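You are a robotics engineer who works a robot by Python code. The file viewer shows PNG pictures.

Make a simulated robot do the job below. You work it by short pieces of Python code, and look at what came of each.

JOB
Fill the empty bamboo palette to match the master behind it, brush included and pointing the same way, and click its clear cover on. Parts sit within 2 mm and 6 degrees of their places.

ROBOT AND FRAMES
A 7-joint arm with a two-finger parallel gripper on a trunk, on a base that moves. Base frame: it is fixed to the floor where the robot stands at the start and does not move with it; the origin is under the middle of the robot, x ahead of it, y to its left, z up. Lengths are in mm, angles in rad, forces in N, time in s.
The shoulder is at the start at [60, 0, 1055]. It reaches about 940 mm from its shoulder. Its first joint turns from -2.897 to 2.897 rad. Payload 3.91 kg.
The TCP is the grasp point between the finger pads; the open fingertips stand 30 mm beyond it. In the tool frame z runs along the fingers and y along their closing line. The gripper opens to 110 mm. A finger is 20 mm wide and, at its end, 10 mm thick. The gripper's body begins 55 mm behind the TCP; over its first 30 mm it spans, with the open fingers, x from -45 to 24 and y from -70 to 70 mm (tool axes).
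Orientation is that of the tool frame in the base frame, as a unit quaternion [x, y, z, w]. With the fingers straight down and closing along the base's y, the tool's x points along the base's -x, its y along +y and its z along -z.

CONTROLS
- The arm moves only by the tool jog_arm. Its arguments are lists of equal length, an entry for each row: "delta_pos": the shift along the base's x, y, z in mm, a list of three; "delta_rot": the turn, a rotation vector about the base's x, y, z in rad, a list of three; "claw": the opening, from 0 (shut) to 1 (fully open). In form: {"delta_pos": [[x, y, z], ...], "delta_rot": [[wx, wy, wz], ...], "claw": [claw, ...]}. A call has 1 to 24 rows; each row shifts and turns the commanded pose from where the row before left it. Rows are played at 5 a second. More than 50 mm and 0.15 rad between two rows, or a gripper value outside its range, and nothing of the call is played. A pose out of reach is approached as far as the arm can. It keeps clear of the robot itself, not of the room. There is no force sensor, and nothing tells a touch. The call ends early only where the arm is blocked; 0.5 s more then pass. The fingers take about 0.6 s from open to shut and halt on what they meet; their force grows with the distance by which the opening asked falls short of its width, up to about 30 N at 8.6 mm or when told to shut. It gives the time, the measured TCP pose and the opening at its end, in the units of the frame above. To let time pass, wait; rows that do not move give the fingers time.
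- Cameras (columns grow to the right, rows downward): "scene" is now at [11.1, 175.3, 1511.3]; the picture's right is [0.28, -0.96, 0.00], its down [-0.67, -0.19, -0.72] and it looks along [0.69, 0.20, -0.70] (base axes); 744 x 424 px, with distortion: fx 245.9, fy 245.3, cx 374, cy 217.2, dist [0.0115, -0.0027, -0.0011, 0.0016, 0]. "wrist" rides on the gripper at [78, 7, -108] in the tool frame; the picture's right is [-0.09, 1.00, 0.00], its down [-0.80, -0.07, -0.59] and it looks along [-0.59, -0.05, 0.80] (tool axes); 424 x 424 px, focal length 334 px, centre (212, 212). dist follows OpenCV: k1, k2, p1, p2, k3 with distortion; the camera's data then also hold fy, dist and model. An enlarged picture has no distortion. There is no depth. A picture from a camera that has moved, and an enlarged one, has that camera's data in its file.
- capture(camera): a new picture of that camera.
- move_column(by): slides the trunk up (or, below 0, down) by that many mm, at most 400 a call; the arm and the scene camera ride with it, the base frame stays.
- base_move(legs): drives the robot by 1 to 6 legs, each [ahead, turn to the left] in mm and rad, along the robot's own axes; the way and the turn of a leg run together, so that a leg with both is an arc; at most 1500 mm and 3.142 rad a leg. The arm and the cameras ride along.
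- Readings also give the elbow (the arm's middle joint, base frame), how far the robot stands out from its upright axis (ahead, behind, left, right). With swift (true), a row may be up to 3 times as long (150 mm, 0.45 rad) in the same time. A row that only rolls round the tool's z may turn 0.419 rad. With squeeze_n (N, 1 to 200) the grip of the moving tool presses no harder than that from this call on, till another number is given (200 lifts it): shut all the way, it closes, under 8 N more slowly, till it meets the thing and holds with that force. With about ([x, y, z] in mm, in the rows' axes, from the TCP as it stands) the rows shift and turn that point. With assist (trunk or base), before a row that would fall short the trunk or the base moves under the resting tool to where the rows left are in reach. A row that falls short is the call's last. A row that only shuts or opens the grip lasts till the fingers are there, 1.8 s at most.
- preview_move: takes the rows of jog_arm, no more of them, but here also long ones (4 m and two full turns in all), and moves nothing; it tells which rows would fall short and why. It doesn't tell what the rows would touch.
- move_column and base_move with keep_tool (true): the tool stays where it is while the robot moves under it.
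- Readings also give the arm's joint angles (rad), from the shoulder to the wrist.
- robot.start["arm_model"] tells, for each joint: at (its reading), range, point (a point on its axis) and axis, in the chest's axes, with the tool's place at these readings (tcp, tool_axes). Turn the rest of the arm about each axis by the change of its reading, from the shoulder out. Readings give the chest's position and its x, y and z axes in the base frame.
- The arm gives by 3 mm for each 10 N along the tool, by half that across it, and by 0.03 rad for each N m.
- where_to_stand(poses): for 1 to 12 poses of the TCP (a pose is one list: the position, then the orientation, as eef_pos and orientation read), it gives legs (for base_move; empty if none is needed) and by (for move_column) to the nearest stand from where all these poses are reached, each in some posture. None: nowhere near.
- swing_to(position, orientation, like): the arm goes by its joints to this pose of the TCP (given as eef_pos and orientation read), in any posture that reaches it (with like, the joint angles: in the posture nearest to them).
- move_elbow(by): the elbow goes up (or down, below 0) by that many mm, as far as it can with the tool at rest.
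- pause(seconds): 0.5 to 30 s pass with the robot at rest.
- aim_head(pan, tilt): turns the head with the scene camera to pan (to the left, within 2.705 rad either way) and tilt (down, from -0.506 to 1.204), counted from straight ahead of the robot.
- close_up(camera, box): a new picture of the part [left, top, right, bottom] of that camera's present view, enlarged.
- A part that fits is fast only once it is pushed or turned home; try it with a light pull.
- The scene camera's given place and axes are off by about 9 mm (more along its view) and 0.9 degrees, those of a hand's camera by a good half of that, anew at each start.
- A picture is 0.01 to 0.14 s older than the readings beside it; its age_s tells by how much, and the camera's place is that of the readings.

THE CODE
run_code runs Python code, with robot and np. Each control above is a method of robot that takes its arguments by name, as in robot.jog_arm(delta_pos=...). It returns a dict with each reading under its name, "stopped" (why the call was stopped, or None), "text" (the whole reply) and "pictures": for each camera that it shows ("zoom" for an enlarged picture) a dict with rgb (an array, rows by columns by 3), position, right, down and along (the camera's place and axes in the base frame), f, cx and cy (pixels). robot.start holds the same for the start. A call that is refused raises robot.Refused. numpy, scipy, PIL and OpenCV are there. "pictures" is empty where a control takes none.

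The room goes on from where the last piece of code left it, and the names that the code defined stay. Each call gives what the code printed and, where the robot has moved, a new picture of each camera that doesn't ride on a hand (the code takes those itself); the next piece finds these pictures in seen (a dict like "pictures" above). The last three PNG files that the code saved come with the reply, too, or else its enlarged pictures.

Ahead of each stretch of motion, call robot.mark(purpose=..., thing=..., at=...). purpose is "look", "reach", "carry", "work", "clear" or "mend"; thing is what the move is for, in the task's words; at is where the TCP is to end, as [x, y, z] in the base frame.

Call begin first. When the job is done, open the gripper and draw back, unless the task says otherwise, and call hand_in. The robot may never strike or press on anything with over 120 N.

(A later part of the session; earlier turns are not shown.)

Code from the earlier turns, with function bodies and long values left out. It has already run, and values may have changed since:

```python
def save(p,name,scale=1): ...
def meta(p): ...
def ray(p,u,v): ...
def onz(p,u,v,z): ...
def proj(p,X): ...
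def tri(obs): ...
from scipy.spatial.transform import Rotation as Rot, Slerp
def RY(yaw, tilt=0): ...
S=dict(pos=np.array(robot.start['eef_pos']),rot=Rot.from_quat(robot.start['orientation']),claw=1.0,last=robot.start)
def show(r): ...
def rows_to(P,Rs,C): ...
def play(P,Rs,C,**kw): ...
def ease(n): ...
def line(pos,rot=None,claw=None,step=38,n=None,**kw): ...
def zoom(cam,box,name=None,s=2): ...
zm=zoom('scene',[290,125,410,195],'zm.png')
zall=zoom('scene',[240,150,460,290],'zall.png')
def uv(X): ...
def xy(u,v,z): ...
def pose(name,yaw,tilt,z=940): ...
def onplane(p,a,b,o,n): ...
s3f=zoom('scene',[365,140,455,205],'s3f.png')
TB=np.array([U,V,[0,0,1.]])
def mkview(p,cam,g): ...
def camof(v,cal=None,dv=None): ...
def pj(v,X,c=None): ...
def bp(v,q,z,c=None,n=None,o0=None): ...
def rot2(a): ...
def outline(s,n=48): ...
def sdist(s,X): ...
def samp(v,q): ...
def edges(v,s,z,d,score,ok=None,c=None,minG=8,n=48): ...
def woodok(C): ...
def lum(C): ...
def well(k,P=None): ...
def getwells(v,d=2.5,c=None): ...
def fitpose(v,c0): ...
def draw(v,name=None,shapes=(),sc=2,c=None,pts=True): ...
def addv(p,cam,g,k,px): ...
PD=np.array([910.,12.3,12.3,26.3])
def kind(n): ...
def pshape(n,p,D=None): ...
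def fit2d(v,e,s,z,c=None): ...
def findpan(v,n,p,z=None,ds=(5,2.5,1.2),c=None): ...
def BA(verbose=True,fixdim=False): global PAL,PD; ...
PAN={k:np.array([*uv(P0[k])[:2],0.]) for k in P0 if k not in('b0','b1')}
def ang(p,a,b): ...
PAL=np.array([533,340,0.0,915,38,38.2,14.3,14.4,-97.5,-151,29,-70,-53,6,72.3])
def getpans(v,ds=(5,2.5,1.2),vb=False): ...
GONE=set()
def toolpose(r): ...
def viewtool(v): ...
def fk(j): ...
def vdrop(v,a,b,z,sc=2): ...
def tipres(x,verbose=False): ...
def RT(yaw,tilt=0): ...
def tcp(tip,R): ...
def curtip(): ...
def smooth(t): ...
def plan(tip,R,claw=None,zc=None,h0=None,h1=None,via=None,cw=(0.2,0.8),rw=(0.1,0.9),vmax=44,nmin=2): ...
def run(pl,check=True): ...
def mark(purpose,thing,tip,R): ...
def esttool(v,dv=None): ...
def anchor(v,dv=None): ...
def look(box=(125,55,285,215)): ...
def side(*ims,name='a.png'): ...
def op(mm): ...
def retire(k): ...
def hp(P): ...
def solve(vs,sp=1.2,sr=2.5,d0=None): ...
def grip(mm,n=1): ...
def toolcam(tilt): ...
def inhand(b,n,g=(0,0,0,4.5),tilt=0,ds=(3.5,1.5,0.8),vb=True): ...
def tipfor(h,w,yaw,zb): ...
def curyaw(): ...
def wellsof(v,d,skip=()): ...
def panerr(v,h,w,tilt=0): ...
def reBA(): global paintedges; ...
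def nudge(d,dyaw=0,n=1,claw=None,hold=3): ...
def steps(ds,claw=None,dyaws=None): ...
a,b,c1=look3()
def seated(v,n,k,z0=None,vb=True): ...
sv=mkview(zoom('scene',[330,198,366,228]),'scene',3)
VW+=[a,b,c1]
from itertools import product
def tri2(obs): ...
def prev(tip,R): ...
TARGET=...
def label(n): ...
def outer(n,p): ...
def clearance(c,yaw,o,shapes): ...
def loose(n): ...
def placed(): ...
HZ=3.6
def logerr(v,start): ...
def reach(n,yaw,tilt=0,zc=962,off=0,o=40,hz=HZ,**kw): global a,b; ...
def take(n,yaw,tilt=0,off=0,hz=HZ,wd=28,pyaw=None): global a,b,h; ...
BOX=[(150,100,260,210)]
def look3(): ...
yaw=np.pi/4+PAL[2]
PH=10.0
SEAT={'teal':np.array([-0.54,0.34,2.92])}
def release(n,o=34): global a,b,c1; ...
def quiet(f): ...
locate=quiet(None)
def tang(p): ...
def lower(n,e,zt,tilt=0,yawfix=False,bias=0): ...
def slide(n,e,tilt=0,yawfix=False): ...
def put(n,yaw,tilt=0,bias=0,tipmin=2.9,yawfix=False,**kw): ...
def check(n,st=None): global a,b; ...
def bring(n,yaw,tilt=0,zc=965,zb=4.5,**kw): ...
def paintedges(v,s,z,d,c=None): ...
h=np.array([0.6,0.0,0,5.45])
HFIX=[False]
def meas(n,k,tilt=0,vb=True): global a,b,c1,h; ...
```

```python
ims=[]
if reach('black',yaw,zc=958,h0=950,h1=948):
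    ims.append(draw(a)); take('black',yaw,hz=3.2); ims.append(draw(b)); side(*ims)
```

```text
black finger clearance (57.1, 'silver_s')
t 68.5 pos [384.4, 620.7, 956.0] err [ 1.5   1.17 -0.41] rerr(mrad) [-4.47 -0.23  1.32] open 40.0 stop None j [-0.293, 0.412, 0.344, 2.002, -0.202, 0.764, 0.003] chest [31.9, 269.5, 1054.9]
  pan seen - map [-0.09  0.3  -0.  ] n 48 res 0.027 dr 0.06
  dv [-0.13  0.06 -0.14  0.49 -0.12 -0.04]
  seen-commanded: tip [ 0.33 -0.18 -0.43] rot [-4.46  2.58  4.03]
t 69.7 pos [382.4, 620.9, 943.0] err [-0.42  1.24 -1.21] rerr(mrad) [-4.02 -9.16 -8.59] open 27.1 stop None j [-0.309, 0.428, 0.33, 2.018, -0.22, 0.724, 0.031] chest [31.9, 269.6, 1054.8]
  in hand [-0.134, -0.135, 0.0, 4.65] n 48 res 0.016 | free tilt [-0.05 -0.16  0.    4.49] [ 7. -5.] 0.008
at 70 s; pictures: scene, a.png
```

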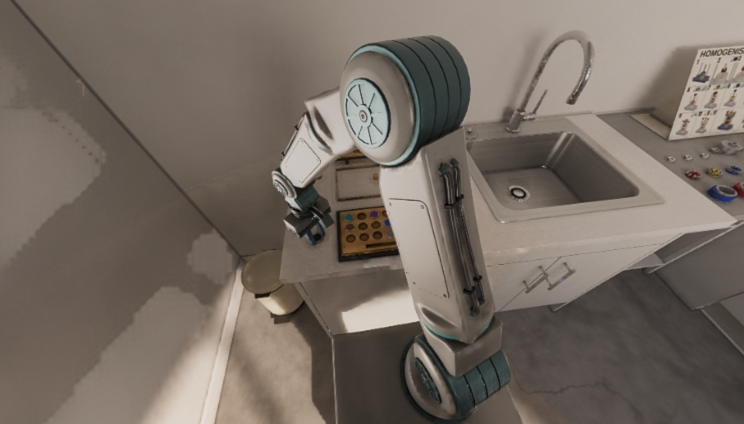

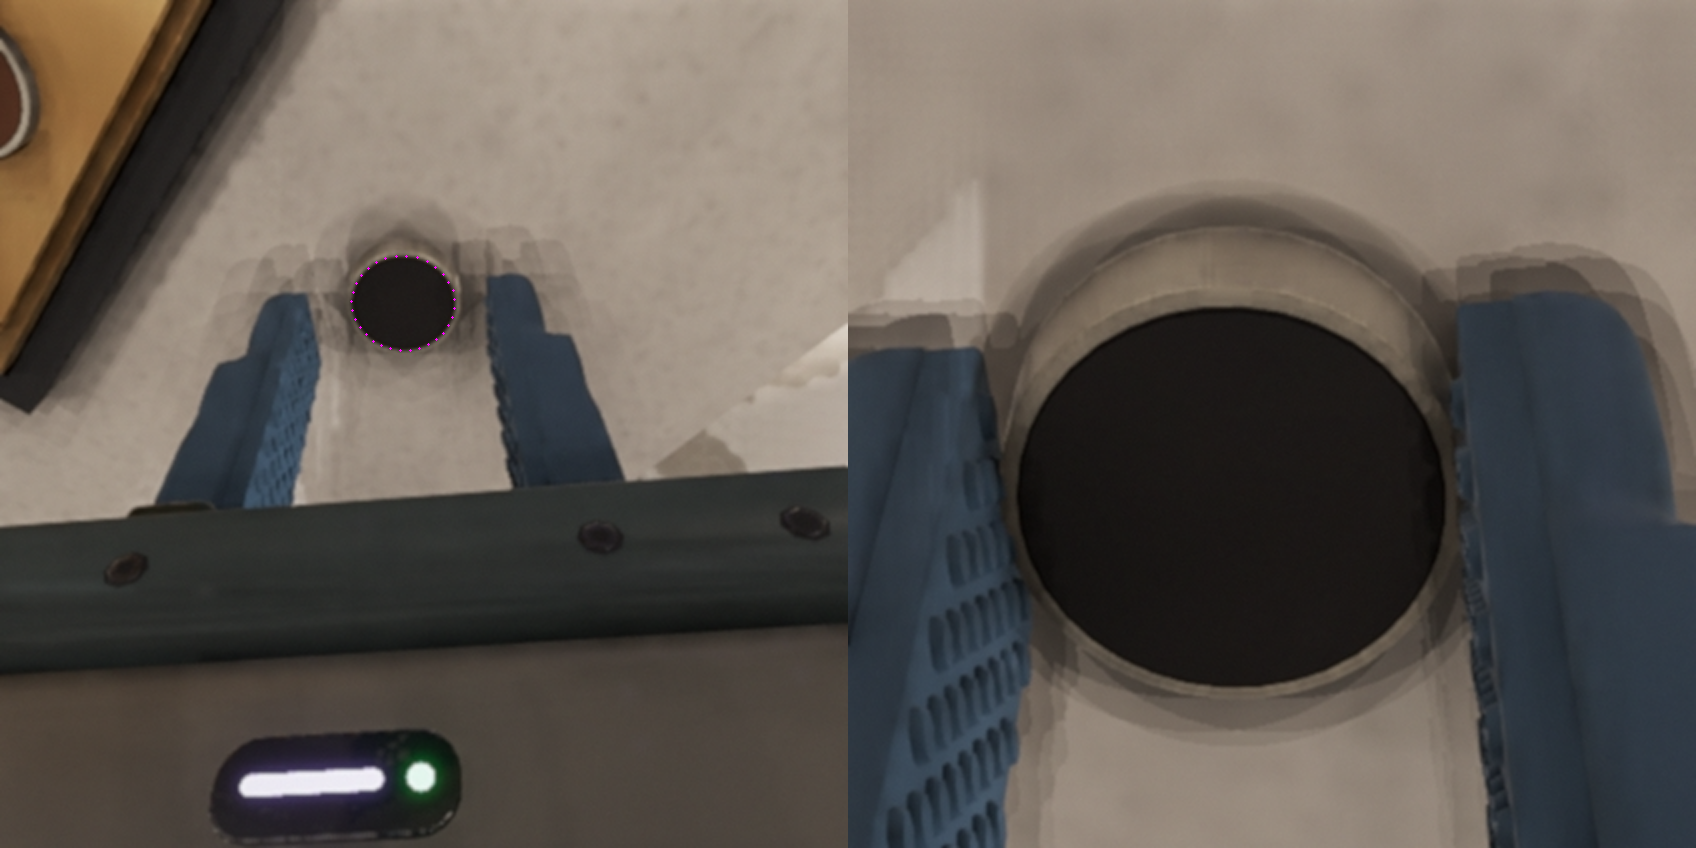

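```python
ims=[]
if put('black',yaw,bias=-0.7,zc=958,h0=950,h1=952):
    ims.append(draw(b)); release('black')
ims.append(draw(b)); side(*ims)
```

```text
black finger clearance in the palette (3.0, 'grey')
t 71.6 pos [400.2, 451.0, 963.9] err [ 0.42  3.37 -1.36] rerr(mrad) [ -3.03 -10.9   -4.13] open 27.1 stop None j [0.028, 0.185, 0.271, 2.3, -0.094, 0.658, -0.433] chest [31.7, 269.4, 1054.9]
  in hand [-0.118, -0.118, 0.0, 4.644] n 48 res 0.017 | free tilt [-0.06 -0.13  0.    4.53] [ 5. -4.] 0.012
  dv [ 0.91 -0.99  0.3  -0.39 -1.9   1.75] well edges 317 in 10 res 0.073
  ERR [0.02 3.79 2.71] yaw 778.3 lean [-7.11  4.87]
t 72.6 pos [402.4, 445.2, 961.9] err [1.29 1.84 1.81] rerr(mrad) [ -3.03 -10.9   -4.13] open 27.1 stop None j [0.04, 0.19, 0.264, 2.306, -0.098, 0.646, -0.449] chest [31.5, 269.4, 1055.0]
  in hand [-0.069, -0.088, 0.0, 4.612] n 48 res 0.013 | free tilt [-0.07 -0.09  0.    4.61] [ 2. -0.] 0.012
  dv [ 1.58 -0.61  0.44 -0.59  1.93  4.76] well edges 292 in 10 res 0.072
  ERR [ 0.68 -2.93 -0.15] yaw 778.6 lean [-7.01  4.72]
  unasked: tangential -2.31 radial 0.04 z 2.30
NOT IN YET
at 73 s; pictures: scene, a.png
```

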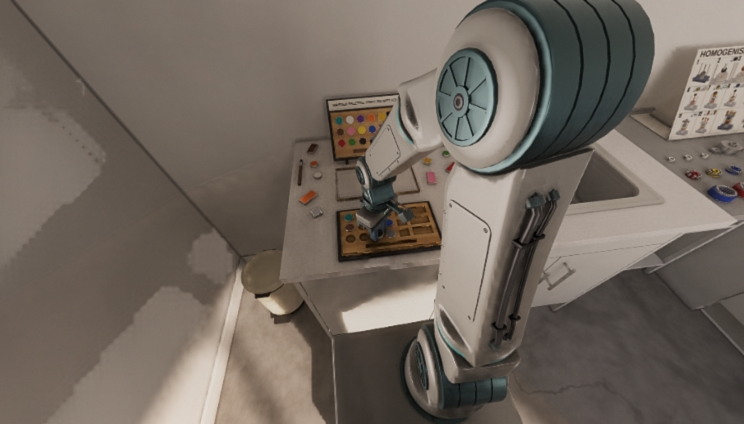

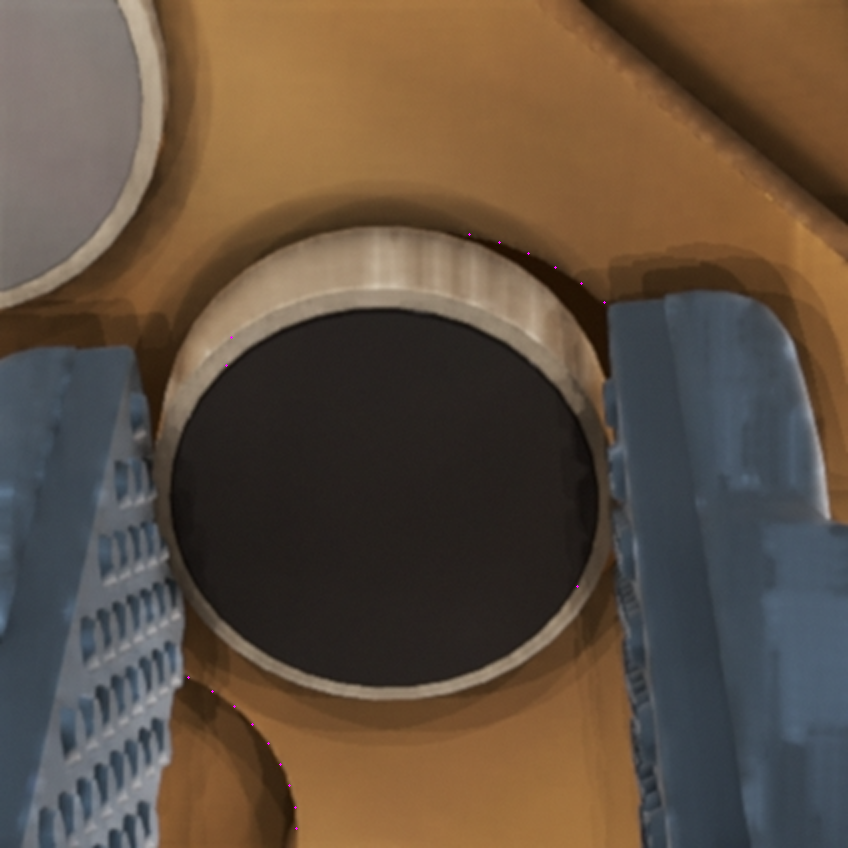

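```python
e=elast; c=-e[0][:2]
steps([[*c*0.45,1.6],[*c*0.55,0],[0,0,-1.6]])
e=meas('black',(2,2)); draw(b,'a.png')
t,R=esttool(a); print('dev',t+R@[0,0,30]-curtip())
```

```text
t 73.7 pos [400.1, 445.6, 958.5] err [ 0.43 -0.4  -1.59] rerr(mrad) [-1.29 -9.91 -6.85] open 26.9 stop None j [0.033, 0.192, 0.267, 2.313, -0.099, 0.637, -0.438] chest [31.9, 269.5, 1054.8]
  in hand [-0.061, -0.129, 0.0, 4.63] n 48 res 0.017 | free tilt [-0.07 -0.13  0.    4.66] [-2.  1.] 0.018
  dv [ 0.13 -0.25  0.49  0.89 -2.2   3.48] well edges 284 in 10 res 0.077
  ERR [-0.42  0.32 -2.56] yaw 775.7 lean [-7.25  6.19]
dev [ 0.21  1.06 -1.37]
at 74 s; pictures: scene, a.png
```

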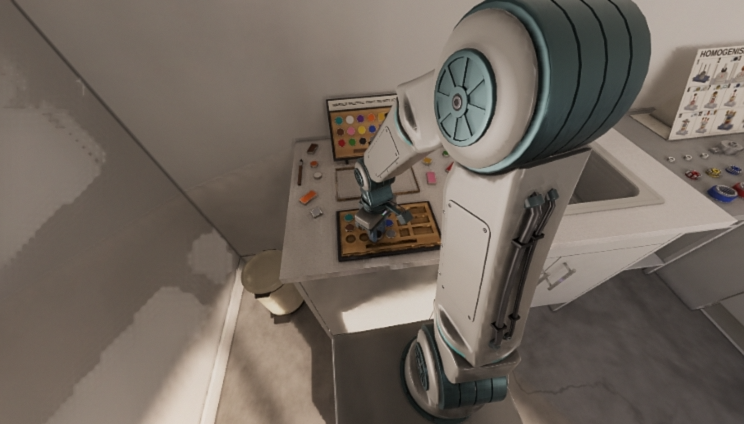

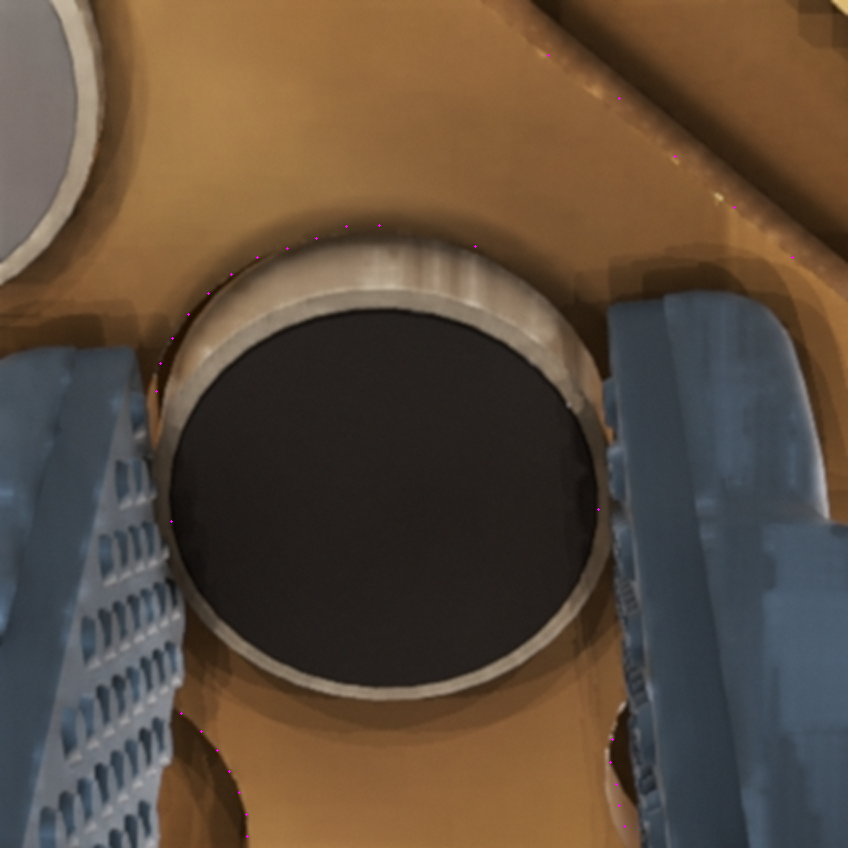

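```python
def devof(v):
    t,R=esttool(v); return t+R@[0,0,30]-curtip(), TB@(Rot.from_matrix(TB.T@R)*S['rot'].inv()).as_rotvec()
def anchor(v,gain=0.35,rg=0.6):
    d,w=devof(v); tp=curtip()+gain*d
    S['rot']=Rot.from_rotvec(TB.T@w*rg)*S['rot']; S['pos']=tcp(tp,S['rot'])
    print('  seen-commanded: tip',d,'rot',w*1000)
def tail(pl,dz,n=2):
    P,Rs,C=pl; f=[0.62,1.0] if n==2 else [1.0]
    return P+[P[-1]+[0,0,dz*k] for k in f],Rs+[Rs[-1]]*n,C+[C[-1]]*n
DEV=[np.zeros(3)]
def check(n,st=None):
    global a,b
    a,b=look()
    r_=findpan(b,n,PAN[n],ds=(6,3,1.2,0.8))
    if r_ is None or len(r_[1])<20 or r_[2]>0.12 or abs(r_[3])>0.45 or np.linalg.norm(r_[0][:2]-PAN[n][:2])>5.5:
        side(draw(a,None,[(pshape(n,PAN[n]),PD[0])]),draw(b)); print('NOT AS MAPPED',r_ and (r_[0]-PAN[n],len(r_[1]),r_[2:])); return False
    print('  pan seen - map',r_[0]-PAN[n],'n',len(r_[1]),'res %.3f dr %.2f'%r_[2:])
    PAN[n]=(PAN[n]+r_[0])/2
    b['E'][n]=r_[1]; solve([b]); getpans(a,(2.5,1.2)); print('  dv',solve([a,b]))
    r_=findpan(b,n,PAN[n],ds=(1.5,0.8)); PAN[n]=r_[0]; b['E'][n]=r_[1]; VW.extend([a,b])
    DEV[0],w=devof(a); print('  dev',DEV[0],w*1000); return True
def take(n,yaw,tilt=0,off=0,hz=HZ,wd=28,pyaw=None,k=0.7):
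    global a,b,h
    R=RT(yaw,tilt); c=PAN[n][:2]-rot2(yaw)@[off,0]
    P,Rs,C=plan(np.r_[c,PD[0]-hz]-k*DEV[0],R,op(wd+8),nmin=2)
    run((P+[P[-1]],Rs+[Rs[-1]],C+[op(wd-5)]))
    a,b=look(BOX[0]); g=(off,0,0 if kind(n)=='o' else (PAN[n][2]-yaw if pyaw is None else pyaw),hz+0.7)
    h=inhand(b,n,g,tilt); b['E'].pop('held',None); GONE.add(n)
    ok=h is not None and abs(S['last']['opening']-(wd-1.3))<1.2 and abs(h[3]-hz)<2.5
    if not ok: print('CHECK THE GRIP')
    return ok
def bring(n,yaw,tilt=0,zc=965,zb=4.5,**kw):
    k=TARGET[n]; w=well(k); R=RT(yaw,tilt); wd=56 if kind(n)=='r' and abs(np.sin(h[2]))>.7 else 28
    print(n,'finger clearance in the palette',clearance(tipfor(h,w,yaw,0),yaw,wd+6,placed()))
    mark('carry',label(n),tipfor(h,w,yaw,PAL[3]-2),R); st=curtip()
    run(tail(plan(tipfor(h,w,yaw,PAL[3]+zb+4),R,zc=zc,rw=(0.1,0.9),**{'h0':952,'h1':960,**kw}),-4))
    e=meas(n,k,tilt); logerr(a,st); VW.extend([a,b,c1]); DEV[0]=devof(a)[0]; print('  dev',DEV[0]); return e
def lower(n,e,zt,tilt=0,yawfix=False,shrink=0.4):
    dv=np.clip(DEV[0],-3,3); dz=zt-e[0][2]+0.4*dv[2]; up=max(e[0][2]-1.2,0); d1=-min(up*0.6,-dz)
    dy=-e[1] if yawfix else 0; t,r=tang(curtip()); c=-e[0][:2]+shrink*dv[:2]
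    if np.hypot(*c)>2: steps([[*c*0.7,d1*0.3],[*c*0.3,d1*0.7],[0,0,(dz-d1)*0.4],[0,0,(dz-d1)*0.6]],dyaws=[dy*.7,dy*.3,0,0])
    else: steps([[*c,d1],[0,0,(dz-d1)*0.5],[0,0,(dz-d1)*0.5]],dyaws=[dy,0,0])
    e2=meas(n,TARGET[n],tilt); d=e2[0][:2]-e[0][:2]-c
    print('  asked',c,'unasked: tangential %.2f radial %.2f z %.2f'%(d@t,d@r,e2[0][2]-zt)); return e2
def slide(n,e,tilt=0,yawfix=False):
    c=-e[0][:2]; dy=-e[1] if yawfix else 0; up=0.6 if np.hypot(*c)<1.6 else 1.5
    steps([[*c*0.5,up],[*c*0.5,0],[0,0,-up-0.1]],dyaws=[dy*.6,dy*.4,0]); return meas(n,TARGET[n],tilt)
def put(n,yaw,tilt=0,tipmin=2.9,yawfix=False,zin=-1.2,**kw):
    global elast
    e=elast=bring(n,yaw,tilt,zb=4,**kw)
    if not(np.hypot(*e[0][:2])<6 and e[0][2]>1): print('CHECK THE HOVER'); return False
    zt=max(-3.0,tipmin+h[3]-PH)
    e=elast=lower(n,e,zt,tilt,yawfix)
    isin=lambda e:e[0][2]<zin and np.hypot(*e[0][:2])<1.1
    if isin(e): return True
    if np.hypot(*e[0][:2])<3.2:
        if np.hypot(*e[0][:2])<0.7: steps([[*(-0.7*e[0][:2]),-0.4],[0,0,-0.6]]); e=meas(n,TARGET[n],tilt)
        else: e=slide(n,e,tilt,yawfix)
    elast=e
    if not isin(e): print('NOT IN YET')
    return isin(e)
if release('black'):
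    im0=draw(b)
    if reach('white',yaw): side(im0,draw(b))
```

```text
t 74.2 pos [399.9, 445.7, 958.4] err [ 0.23 -0.3  -1.69] rerr(mrad) [-4.02 -9.16 -5.87] open 34.0 stop None j [0.031, 0.194, 0.267, 2.313, -0.099, 0.637, -0.438] chest [31.8, 269.5, 1054.8]
  dv [-0.22 -0.96  0.46 -1.25 -0.79  4.17] well edges 268 in 9 res 0.060
  seated black [-0.41  0.17  3.17] yaw 0 n 48 res 0.025 tilt [ 6. -9.]
  seen-commanded: tip [-0.07  1.   -1.76] rot [-3.85 -7.53 -9.56]
white finger clearance (35.1, 'orange_r')
t 77.1 pos [643.9, 686.6, 957.2] err [-1.22  0.41  0.79] rerr(mrad) [-5.45  1.52  0.34] open 39.9 stop None j [-0.244, 1.009, 0.264, 0.873, -0.234, 1.288, -0.297] chest [31.8, 269.6, 1055.4]
  pan seen - map [ 1.7  1.9 -0. ] n 45 res 0.042 dr 0.24
  dv [-0.19 -1.15  2.03  1.62 -0.54 -0.31]
  dev [-0.13 -0.19  0.94] [-3.49  2.96  1.98]
at 77 s; pictures: scene, a.png
```

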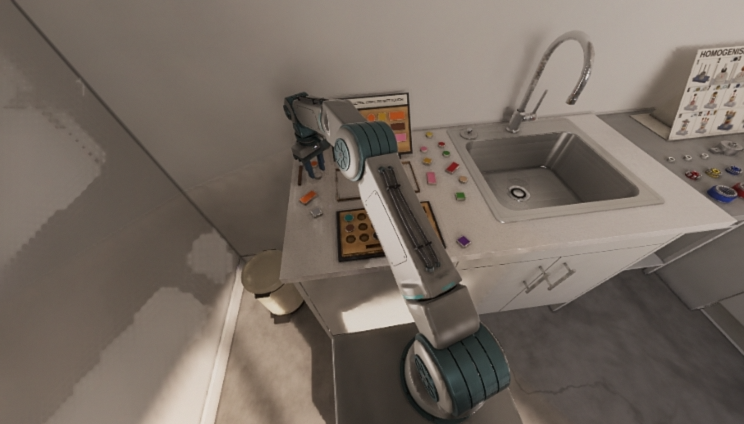

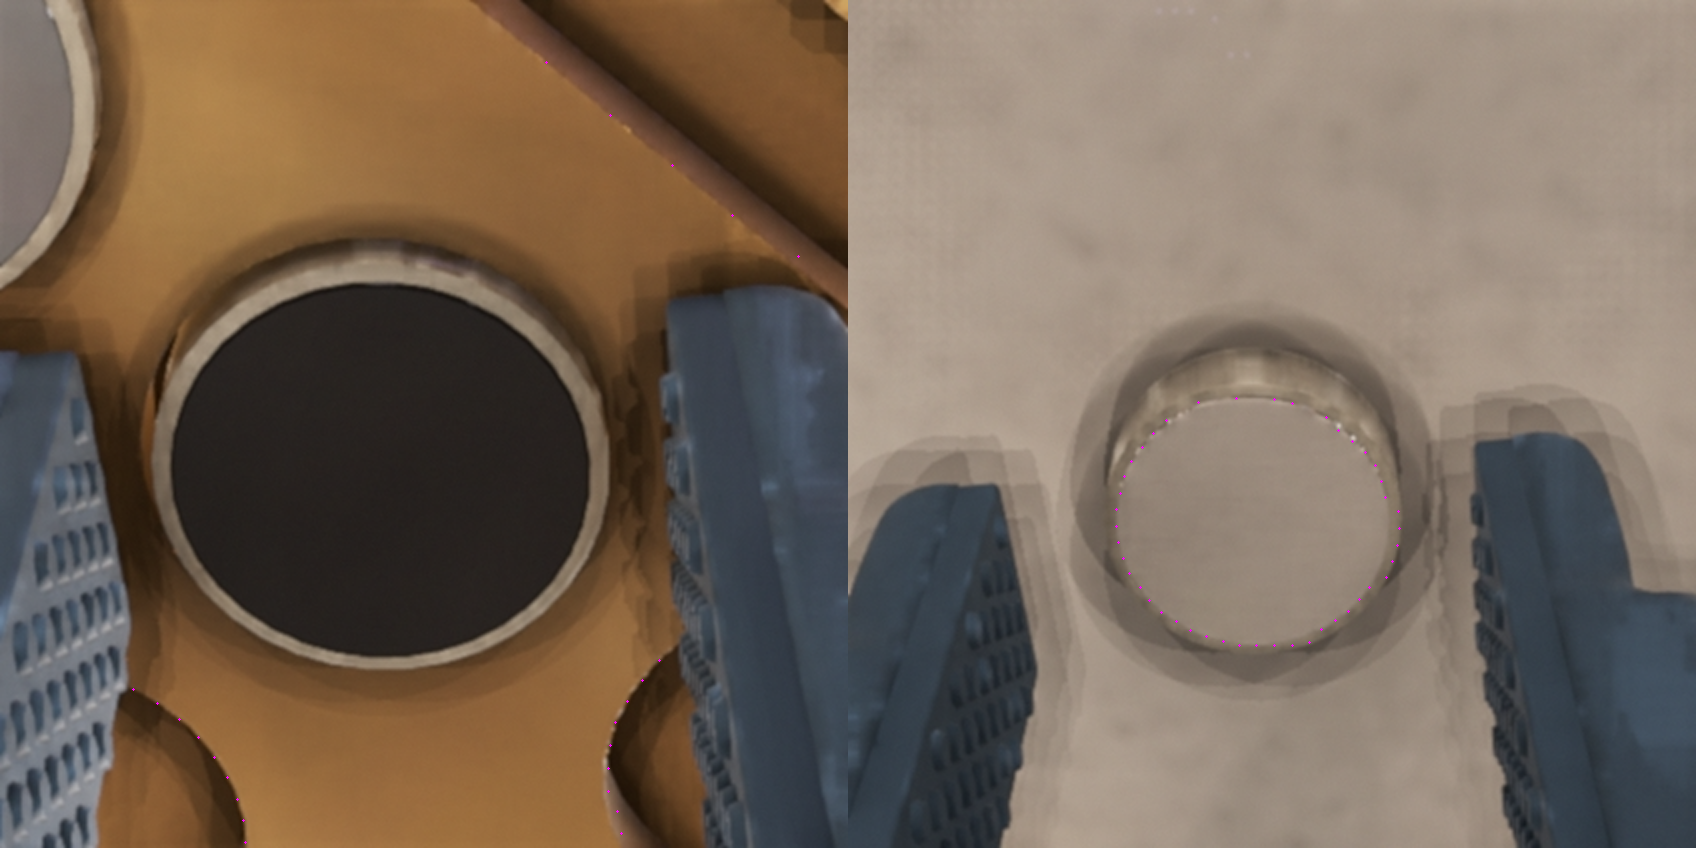

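```python
take('white',yaw,hz=3.0)
hh=inhand(b,'white',h,ds=(0.7,0.45)); draw(b,'a.png'); b['E'].pop('held')
```

```text
t 78.0 pos [645.6, 687.6, 945.2] err [-0.11  0.    1.45] rerr(mrad) [0.76 2.72 0.34] open 27.1 stop None j [-0.244, 1.026, 0.262, 0.876, -0.234, 1.264, -0.298] chest [31.9, 269.5, 1055.4]
  in hand [-0.806, -0.094, -0.0, 3.656] n 46 res 0.048 | free tilt [-0.78 -0.09 -0.    3.6 ] [-4. -1.] 0.044
  in hand [-0.701, -0.123, -0.0, 3.473] n 43 res 0.043 | free tilt [-0.75 -0.11 -0.    3.57] [-4.  3.] 0.04
at 78 s; pictures: scene, a.png
```

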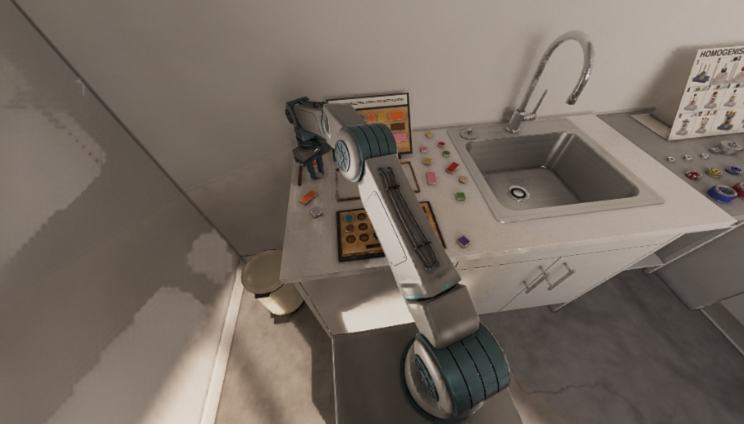

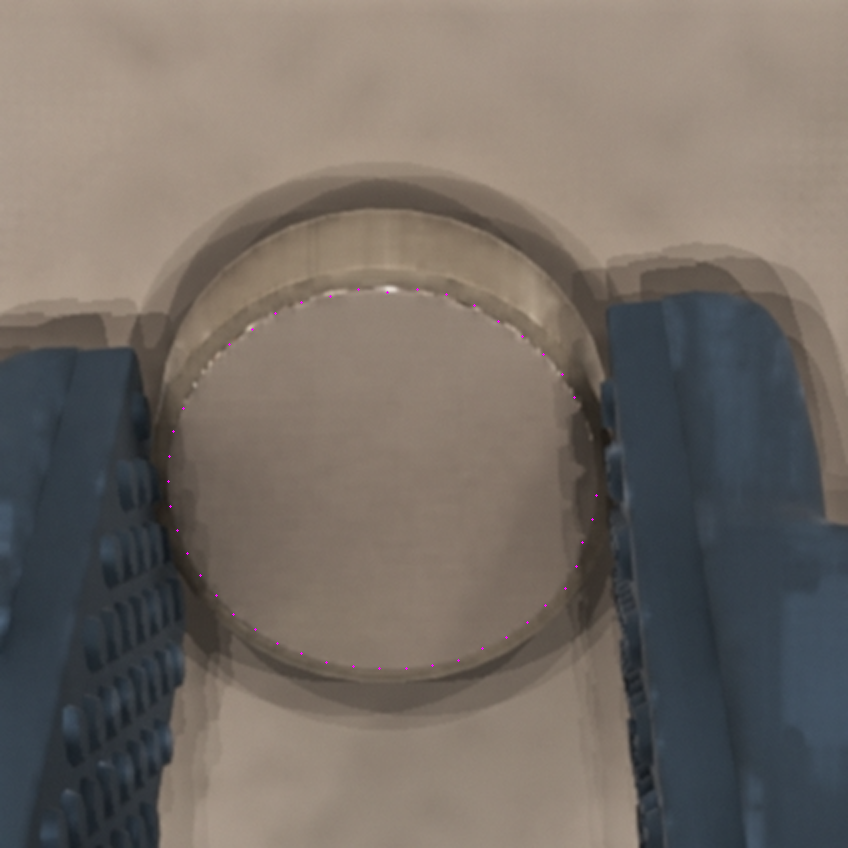

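```python
HFIX[0]=True; ims=[]
if put('white',yaw,zc=960,h0=950,h1=958):
    ims.append(draw(b)); release('white')
ims.append(draw(b)); side(*ims)
```

```text
white finger clearance in the palette (2.1, 'teal')
t 80.8 pos [466.2, 502.1, 966.0] err [ 1.05 -0.53 -0.25] rerr(mrad) [0.76 2.72 0.34] open 27.1 stop None j [-0.002, 0.365, 0.293, 2.03, -0.147, 0.766, -0.37] chest [31.7, 269.5, 1055.4]
  in hand [-2.464, 0.392, -0.0, 7.836] n 40 res 0.083 | free tilt [-1.75  0.23 -0.    6.4 ] [ 12. -32.] 0.079
  dv [ 0.02 -1.2   1.22 -1.28 -3.18  2.36] well edges 239 in 6 res 0.062
  ERR [ 1.37 -0.73  3.3 ] yaw 781.1 lean [ 0.57 -3.69]
  dev [ 1.38 -0.76 -0.7 ]
t 81.7 pos [466.0, 504.6, 960.0] err [1.75 1.78 0.33] rerr(mrad) [-0.98  1.74  0.34] open 27.1 stop None j [-0.007, 0.375, 0.29, 2.037, -0.154, 0.752, -0.361] chest [31.9, 269.5, 1055.4]
  in hand [-2.53, 0.388, -0.001, 7.954] n 40 res 0.105 | free tilt [-1.47  0.16 -0.    5.87] [ 19. -44.] 0.092
  dv [ 0.31 -1.05  0.95 -4.25 -2.02  3.19] well edges 230 in 6 res 0.069
  ERR [ 0.61  0.42 -2.47] yaw 782.4 lean [-0.12 -3.58]
  asked [-0.82  0.43] unasked: tangential 0.69 radial 0.24 z 0.53
t 82.5 pos [466.1, 504.7, 960.0] err [1.85 1.88 0.33] rerr(mrad) [0.76 2.72 0.34] open 34.0 stop None j [-0.007, 0.375, 0.29, 2.037, -0.154, 0.75, -0.361] chest [31.9, 269.5, 1055.4]
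  dv [ 0.14 -0.61  1.5   0.54 -1.48  4.92] well edges 197 in 5 res 0.062
  seated white [-4.48 -3.46 13.88] yaw 0 n 48 res 0.016 tilt [ 3. -2.]
  seen-commanded: tip [ 1.53  0.06 -0.42] rot [ 2.01  4.29 -3.75]
CHECK THE SEAT
at 83 s; pictures: scene, a.png
```

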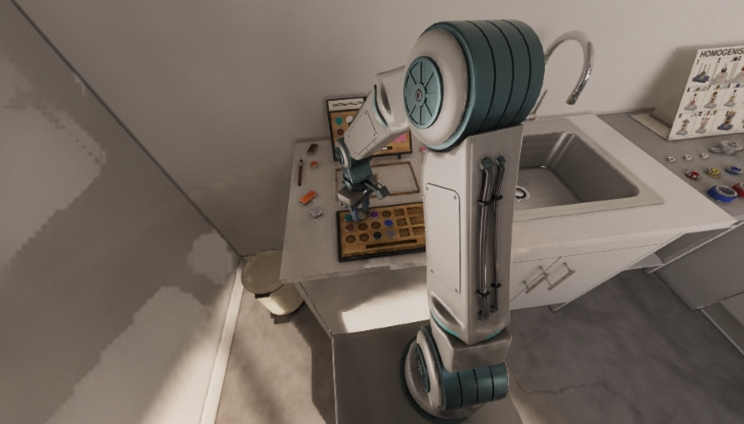

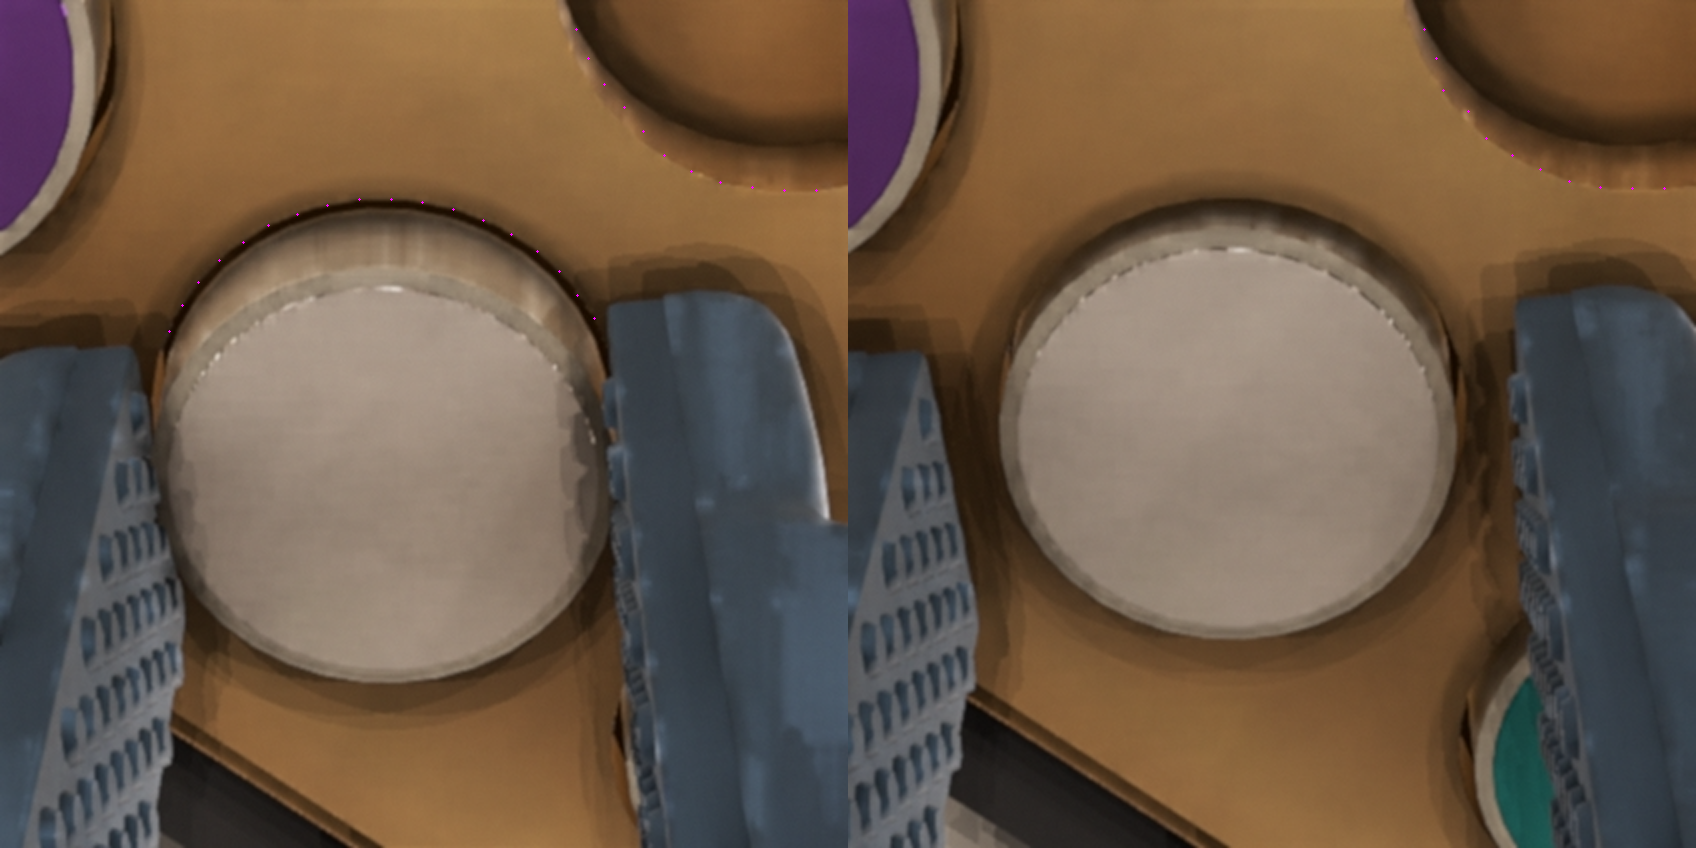

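```python
HFIX[0]=False; SEAT['white']=np.array([0.4,0.3,3.])
vzm=mkview(zm,'scene',0)
pm=zoom('scene',[310,88,430,168],'a.png'); vpm=mkview(pm,'scene',3)
# hand outline from the earlier picture at the first stand
t,R=esttool(VW[5]); vs=mkview(s3f,'scene',3)
def intool(v,q,axis,val):
    X=bp(v,np.array(q)/2,0,None,R[:,axis],t+R[:,axis]*val); return R.T@(X-t)
print('rail near-left low',intool(vs,(440,503),0,24),'rail far-left low',intool(vs,(310,335),2,-55),'housing',intool(vs,(440,385),0,24),intool(vs,(440,255),0,24))
print('camera',intool(vs,(925,398),0,75),intool(vs,(1148,322),0,100),intool(vs,(1110,150),0,85),intool(vs,(975,375),0,100))
print('wall',[bp(mkview(sv if False else zall,'scene',0),np.array(q)/2,907.4) for q in [(1000,95),(362,98),(1200,95)]])
```

```text
rail near-left low [ 24.    55.85 -55.3 ] rail far-left low [-19.83  56.59 -55.  ] housing [ 24.    56.33 -77.87] [  24.     56.82 -100.86]
camera [ 75.    10.59 -97.15] [ 100.     -1.37 -123.61] [  85.     -2.78 -138.51] [ 100.     23.55 -124.47]
wall [array([1031.11,   89.26,  907.4 ]), array([1046.85,  575.75,  907.4 ]), array([1024.99,  -59.71,  907.4 ])]
at 83 s; pictures: a.png
```

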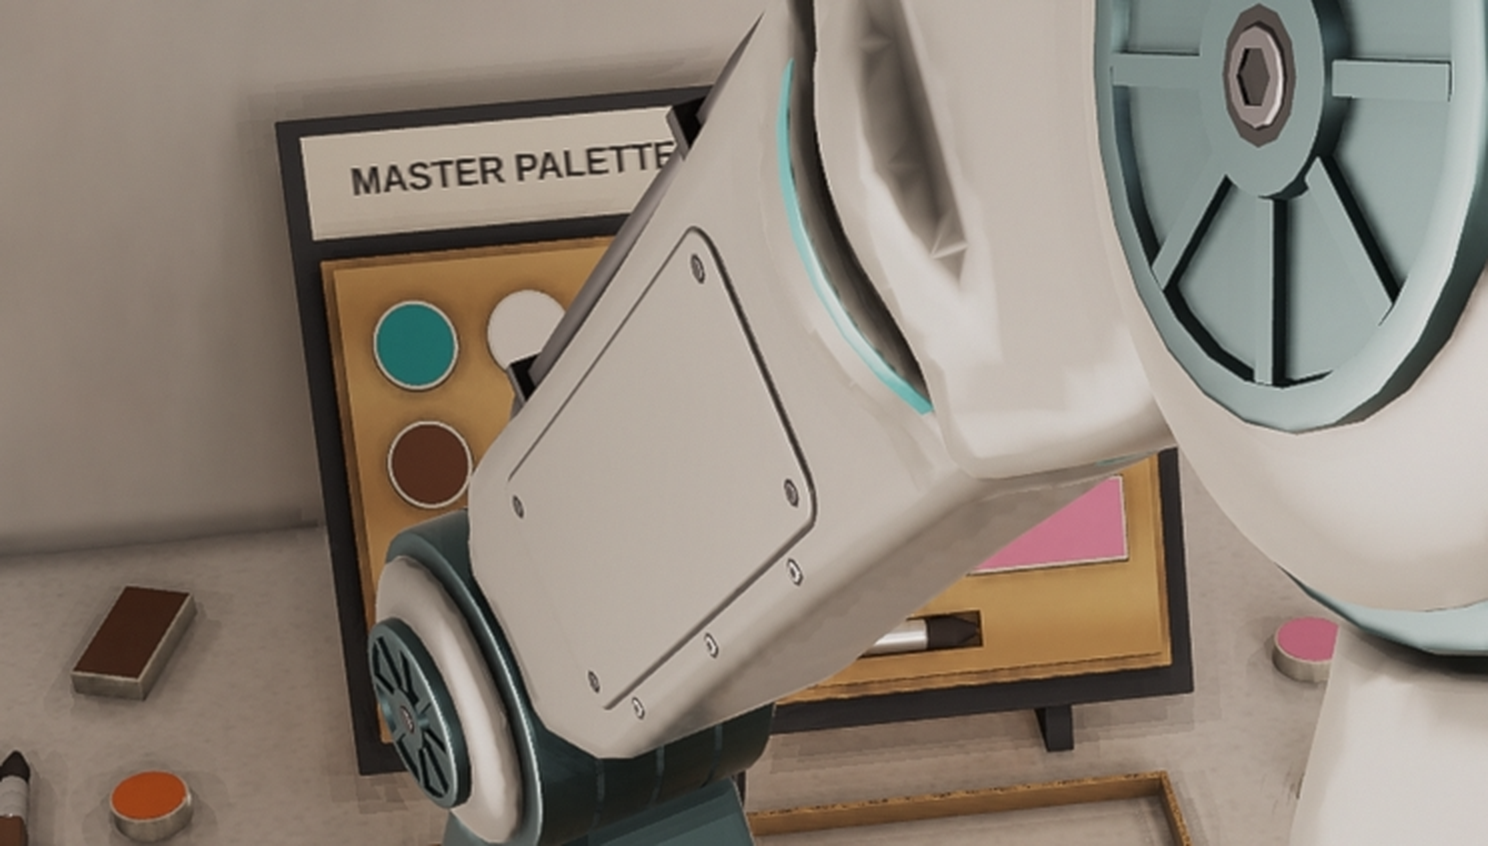

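```python
MBL=tri2([(vzm,(271,748)),(vpm,(361,776))]); MBR=tri2([(vzm,(1164,745)),(vpm,(1193,693))]); MTL=tri2([(vzm,(259,93)),(vpm,(276,122))]); print(MBL,MBR,MTL)
MO=MBR[0]; mx=MBL[0]-MO; my=MTL[0]-MBL[0]; MW=np.linalg.norm(mx); mx/=MW; my-=mx*(my@mx); MH=np.linalg.norm(my); my/=MH; mn=np.cross(mx,my); mn*=np.sign(mn[2]); print(MW,MH,my,mn)
def boxpts(x,y,z,n=5): return np.array(list(product(np.linspace(*x,n),np.linspace(*y,n*2),np.linspace(*z,n))))
cyl=lambda r,z0,z1:np.array([[r*np.cos(t),r*np.sin(t),z] for t in np.linspace(0,6.28,24) for z in np.linspace(z0,z1,6)])
HAND=np.vstack([boxpts((-10,10),(-37,37),(-55,30)),boxpts((-24,24),(-59,59),(-104,-55)),boxpts((-50,-24),(-45,45),(-125,-55)),boxpts((70,106),(-12,28),(-145,-95)),cyl(48,-150,-104),cyl(65,-260,-150)])
def handclear(tip,R):
    X=(TB@(R.apply(HAND)+tcp(tip,R)).T).T
    Y=np.c_[(X-MO)@mx,(X-MO)@my,(X-MO)@mn]
    d=np.linalg.norm(np.maximum(np.maximum([0,0,-150]-Y,Y-[MW,MH,18]),0),axis=1).min()
    return round(d,1),round((1028+0.032*X[:,1]-X[:,0]).min(),1)
def wristd(tip,R,sh): return round(np.linalg.norm(np.array(tip)-TB@R.apply([0,0,235])-sh),1)
sh=np.array([234,249,1054.5])
for n,opts in dict(orange=[(0.755,0),(-0.815,0),(0,0)],pink=[(0.755,0),(1.1,0),(1.4,0)],red=[(0.755,0),(0,0),(-0.3,0.06)],green=[(0.755,0)],yellow=[(-0.03,0.28),(-0.3,0.28),(-0.15,0.3)],brown_r=[(-0.38,0.36),(-0.38,0.42)],gold_s=[(-0.61,0),(0.96,0)]).items():
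    for y,tl in opts:
        tip=[*PAN[n][:2],913]; print(n,y,tl,'master, wall',handclear(tip,RT(y,tl)),'wrist',wristd(tip,RT(y,tl),sh),wristd(np.array(tip)+[0,0,35],RT(y,tl),sh),clearance(tip,y,40,loose(n)))
for L in (715,722,728,732):
    z=1148-1054.5; tip=[162+np.sqrt(L*L-z*z),249,913]; P=[tcp([600,249,980],S['rot']),tcp(tip,RT(0))]
    print(L,robot.preview_move(**rows_to(P,[S['rot'],RT(0)],[0.3]*2))['text'][:160])
```

```text
(array([859.19, 425.67, 926.09]), [np.float64(0.1), np.float64(0.1)]) (array([853.01, 130.69, 924.21]), [np.float64(0.1), np.float64(0.1)]) (array([ 995.58,  421.77, 1088.77]), [np.float64(0.0), np.float64(0.0)])
295.04660246974515 212.3263989751214 [ 0.64 -0.02  0.77] [-0.77  0.01  0.64]
orange 0.755 0 master, wall (np.float64(16.9), np.float64(102.7)) wrist 694.1 699.7 (31.2, 'brown_r')
orange -0.815 0 master, wall (np.float64(17.9), np.float64(102.7)) wrist 694.1 699.7 (39.2, 'brown_r')
orange 0 0 master, wall (np.float64(17.3), np.float64(105.2)) wrist 694.1 699.7 (44.1, 'brown_r')
pink 0.755 0 master, wall (np.float64(0.0), np.float64(78.9)) wrist 679.2 684.9 (18.2, 'gold_s')
pink 1.1 0 master, wall (np.float64(1.0), np.float64(81.3)) wrist 679.2 684.9 (19.9, 'gold_s')
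pink 1.4 0 master, wall (np.float64(3.5), np.float64(81.2)) wrist 679.2 684.9 (18.2, 'gold_s')
red 0.755 0 master, wall (np.float64(62.3), np.float64(59.5)) wrist 718.5 723.8 (20.2, 'green')
red 0 0 master, wall (np.float64(69.8), np.float64(62.0)) wrist 718.5 723.8 (33.4, 'pink')
red -0.3 0.06 master, wall (np.float64(64.8), np.float64(71.5)) wrist 704.5 709.9 (33.3, 'green')
green 0.755 0 master, wall (np.float64(70.5), np.float64(118.9)) wrist 663.2 669.0 (20.2, 'red')
yellow -0.03 0.28 master, wall (np.float64(40.3), np.float64(28.5)) wrist 716.4 721.4 (49.5, 'red')
yellow -0.3 0.28 master, wall (np.float64(26.5), np.float64(17.6)) wrist 714.1 719.1 (41.8, 'red')
yellow -0.15 0.3 master, wall (np.float64(33.3), np.float64(25.4)) wrist 710.2 715.1 (45.9, 'red')
brown_r -0.38 0.36 master, wall (np.float64(30.9), np.float64(40.8)) wrist 725.6 730.2 (65.8, 'orange')
brown_r -0.38 0.42 master, wall (np.float64(32.7), np.float64(46.3)) wrist 715.9 720.3 (65.8, 'orange')
gold_s -0.61 0 master, wall (np.float64(17.2), np.float64(152.8)) wrist 607.7 614.0 (40.3, 'pink')
gold_s 0.96 0 master, wall (np.float64(30.0), np.float64(154.2)) wrist 607.7 614.0 (28.3, 'pink')
715 every row is in reach
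722 every row is in reach
728 every row is in reach
732 every row is in reach
at 83 s; pictures: scene
```

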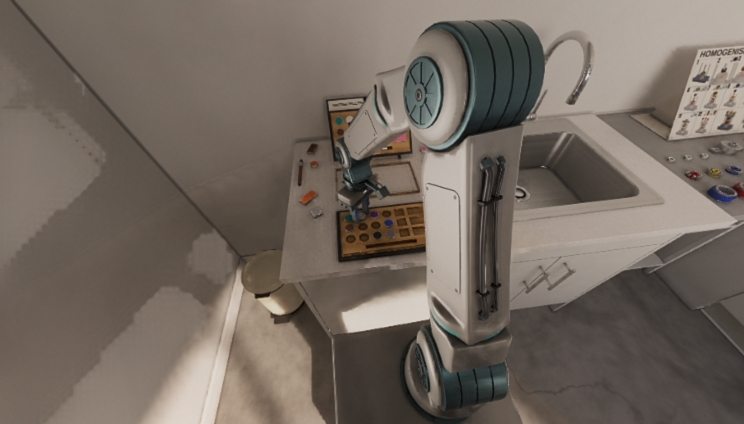

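```python
best=[]
for y in np.arange(-1.6,1.7,0.2):
    for tl in (0,0.1,0.2,0.28):
        tip=np.array([*(PAN['pink'][:2]+rot2(y)@[5*(tl>0),0]),914]); best.append((handclear(tip,RT(y,tl))[0],round(y,1),tl))
for tl in (0,0.1,0.2,0.28): print(sorted([x for x in best if x[2]==tl])[-3:])
R=RT(yaw); mark('reach',label('green'),[*PAN['green'][:2],PD[0]-3.5],R)
run(plan([PAN['green'][0]-76,PAN['green'][1],962],R,op(40),zc=972,h0=965,h1=966))
before=np.array(S['last']['eef_pos']); ch0=np.array(S['last']['chest position'])
r=robot.base_move(legs=[[76,0]]); print(r['text'])
```

```text
[(np.float64(7.6), np.float64(-1.2), 0), (np.float64(8.5), np.float64(-1.6), 0), (np.float64(17.4), np.float64(-1.4), 0)]
[(np.float64(7.3), np.float64(1.2), 0.1), (np.float64(7.5), np.float64(1.4), 0.1), (np.float64(9.3), np.float64(-1.4), 0.1)]
[(np.float64(14.1), np.float64(1.0), 0.2), (np.float64(16.5), np.float64(1.2), 0.2), (np.float64(16.7), np.float64(1.4), 0.2)]
[(np.float64(21.2), np.float64(1.0), 0.28), (np.float64(24.2), np.float64(1.2), 0.28), (np.float64(24.4), np.float64(1.4), 0.28)]
t 85.9 pos [737.6, 206.7, 990.4] err [ 0.12 -0.   -1.6 ] rerr(mrad) [ 1.21 -6.21  1.32] open 40.1 stop None j [0.483, 0.845, 0.171, 1.086, -0.133, 1.215, -1.08] chest [31.9, 269.5, 1055.4]
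clock: 87.5
eef_pos: [810.7, 227.7, 990.3]
orientation: [-0.492, 0.87, -0.001, 0.003]
opening: 40.1
joint angles: [0.483, 0.846, 0.171, 1.086, -0.133, 1.213, -1.079]
elbow: [469.0, 250.8, 1279.1]
trunk travel left (down, up): [-501.0, 109.0]
robot x, y, heading: [107.0, 288.7, 0.276]
stands out: [716.0, 252.0, 258.0, 323.0]
chest position: [106.7, 288.9, 1056.2]
chest axes: [[0.9623, 0.2719, -0.0003], [-0.2719, 0.9623, 0.0001], [0.0003, 0.0, 1.0]]
head pan, tilt: [-0.15, 0.902]
at 88 s; pictures: scene
```

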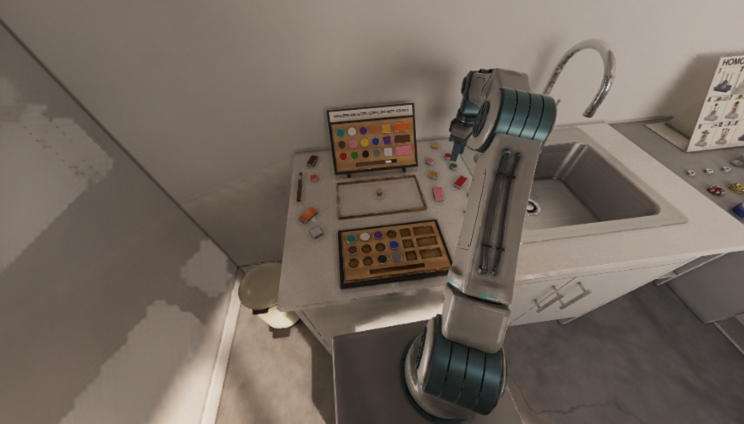

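```python
S['pos']=S['pos']+np.array(r['eef_pos'])-before; S['last']=r
SH=np.array([240.,249.]); sh=np.array([240,249,1055.5])
a,b=look((110,40,290,220))
for v in (a,b): getpans(v,(5,2.5,1.2),vb=True)
print(solve([a,b])); VW.extend([a,b]); anchor(a,1.0,0.6)
im0=draw(a)
R=RT(yaw); run(plan([*PAN['green'][:2],PD[0]+9],R,vmax=25))
if check('green'):
    take('green',yaw,hz=3.3); side(im0,draw(b))
```

```text
green [0.77 0.4  0.  ] 16 0.03 -0.2 False
   gold_s [ 1.25  0.93 -0.01] 12 0.02 -0.27 False
   red_r [0.81 0.2  0.  ] 32 0.04 -0.2 True
   green [0.88 0.42 0.  ] 48 0.02 0.02 True
[ 0.18 -0.65 -0.51  0.43 -0.62  3.03]
  seen-commanded: tip [-1.42 -2.09 -2.37] rot [-0.18 -6.85  1.81]
t 88.4 pos [810.2, 228.4, 956.5] err [-0.48  1.28  0.09] rerr(mrad) [ 1.21 -6.21  1.32] open 40.1 stop None j [0.48, 0.876, 0.166, 1.124, -0.138, 1.145, -1.073] chest [106.5, 288.9, 1056.2]
  pan seen - map [1.28 2.98 0.  ] n 48 res 0.028 dr 0.15
  dv [  0.1   -1.19  -0.14   1.02  -3.11 -14.46]
  dev [-0.33  1.14 -0.09] [ -6.94 -12.82  12.81]
t 89.6 pos [810.5, 227.9, 943.9] err [-0.87 -0.07 -0.27] rerr(mrad) [ 1.21 -6.21  1.32] open 26.9 stop None j [0.478, 0.892, 0.164, 1.131, -0.14, 1.124, -1.07] chest [106.6, 288.9, 1056.2]
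  in hand [-1.221, -0.091, 0.0, 4.071] n 42 res 0.018 | free tilt [-1.26 -0.09  0.    4.14] [1. 1.] 0.02
at 90 s; pictures: scene, a.png
```

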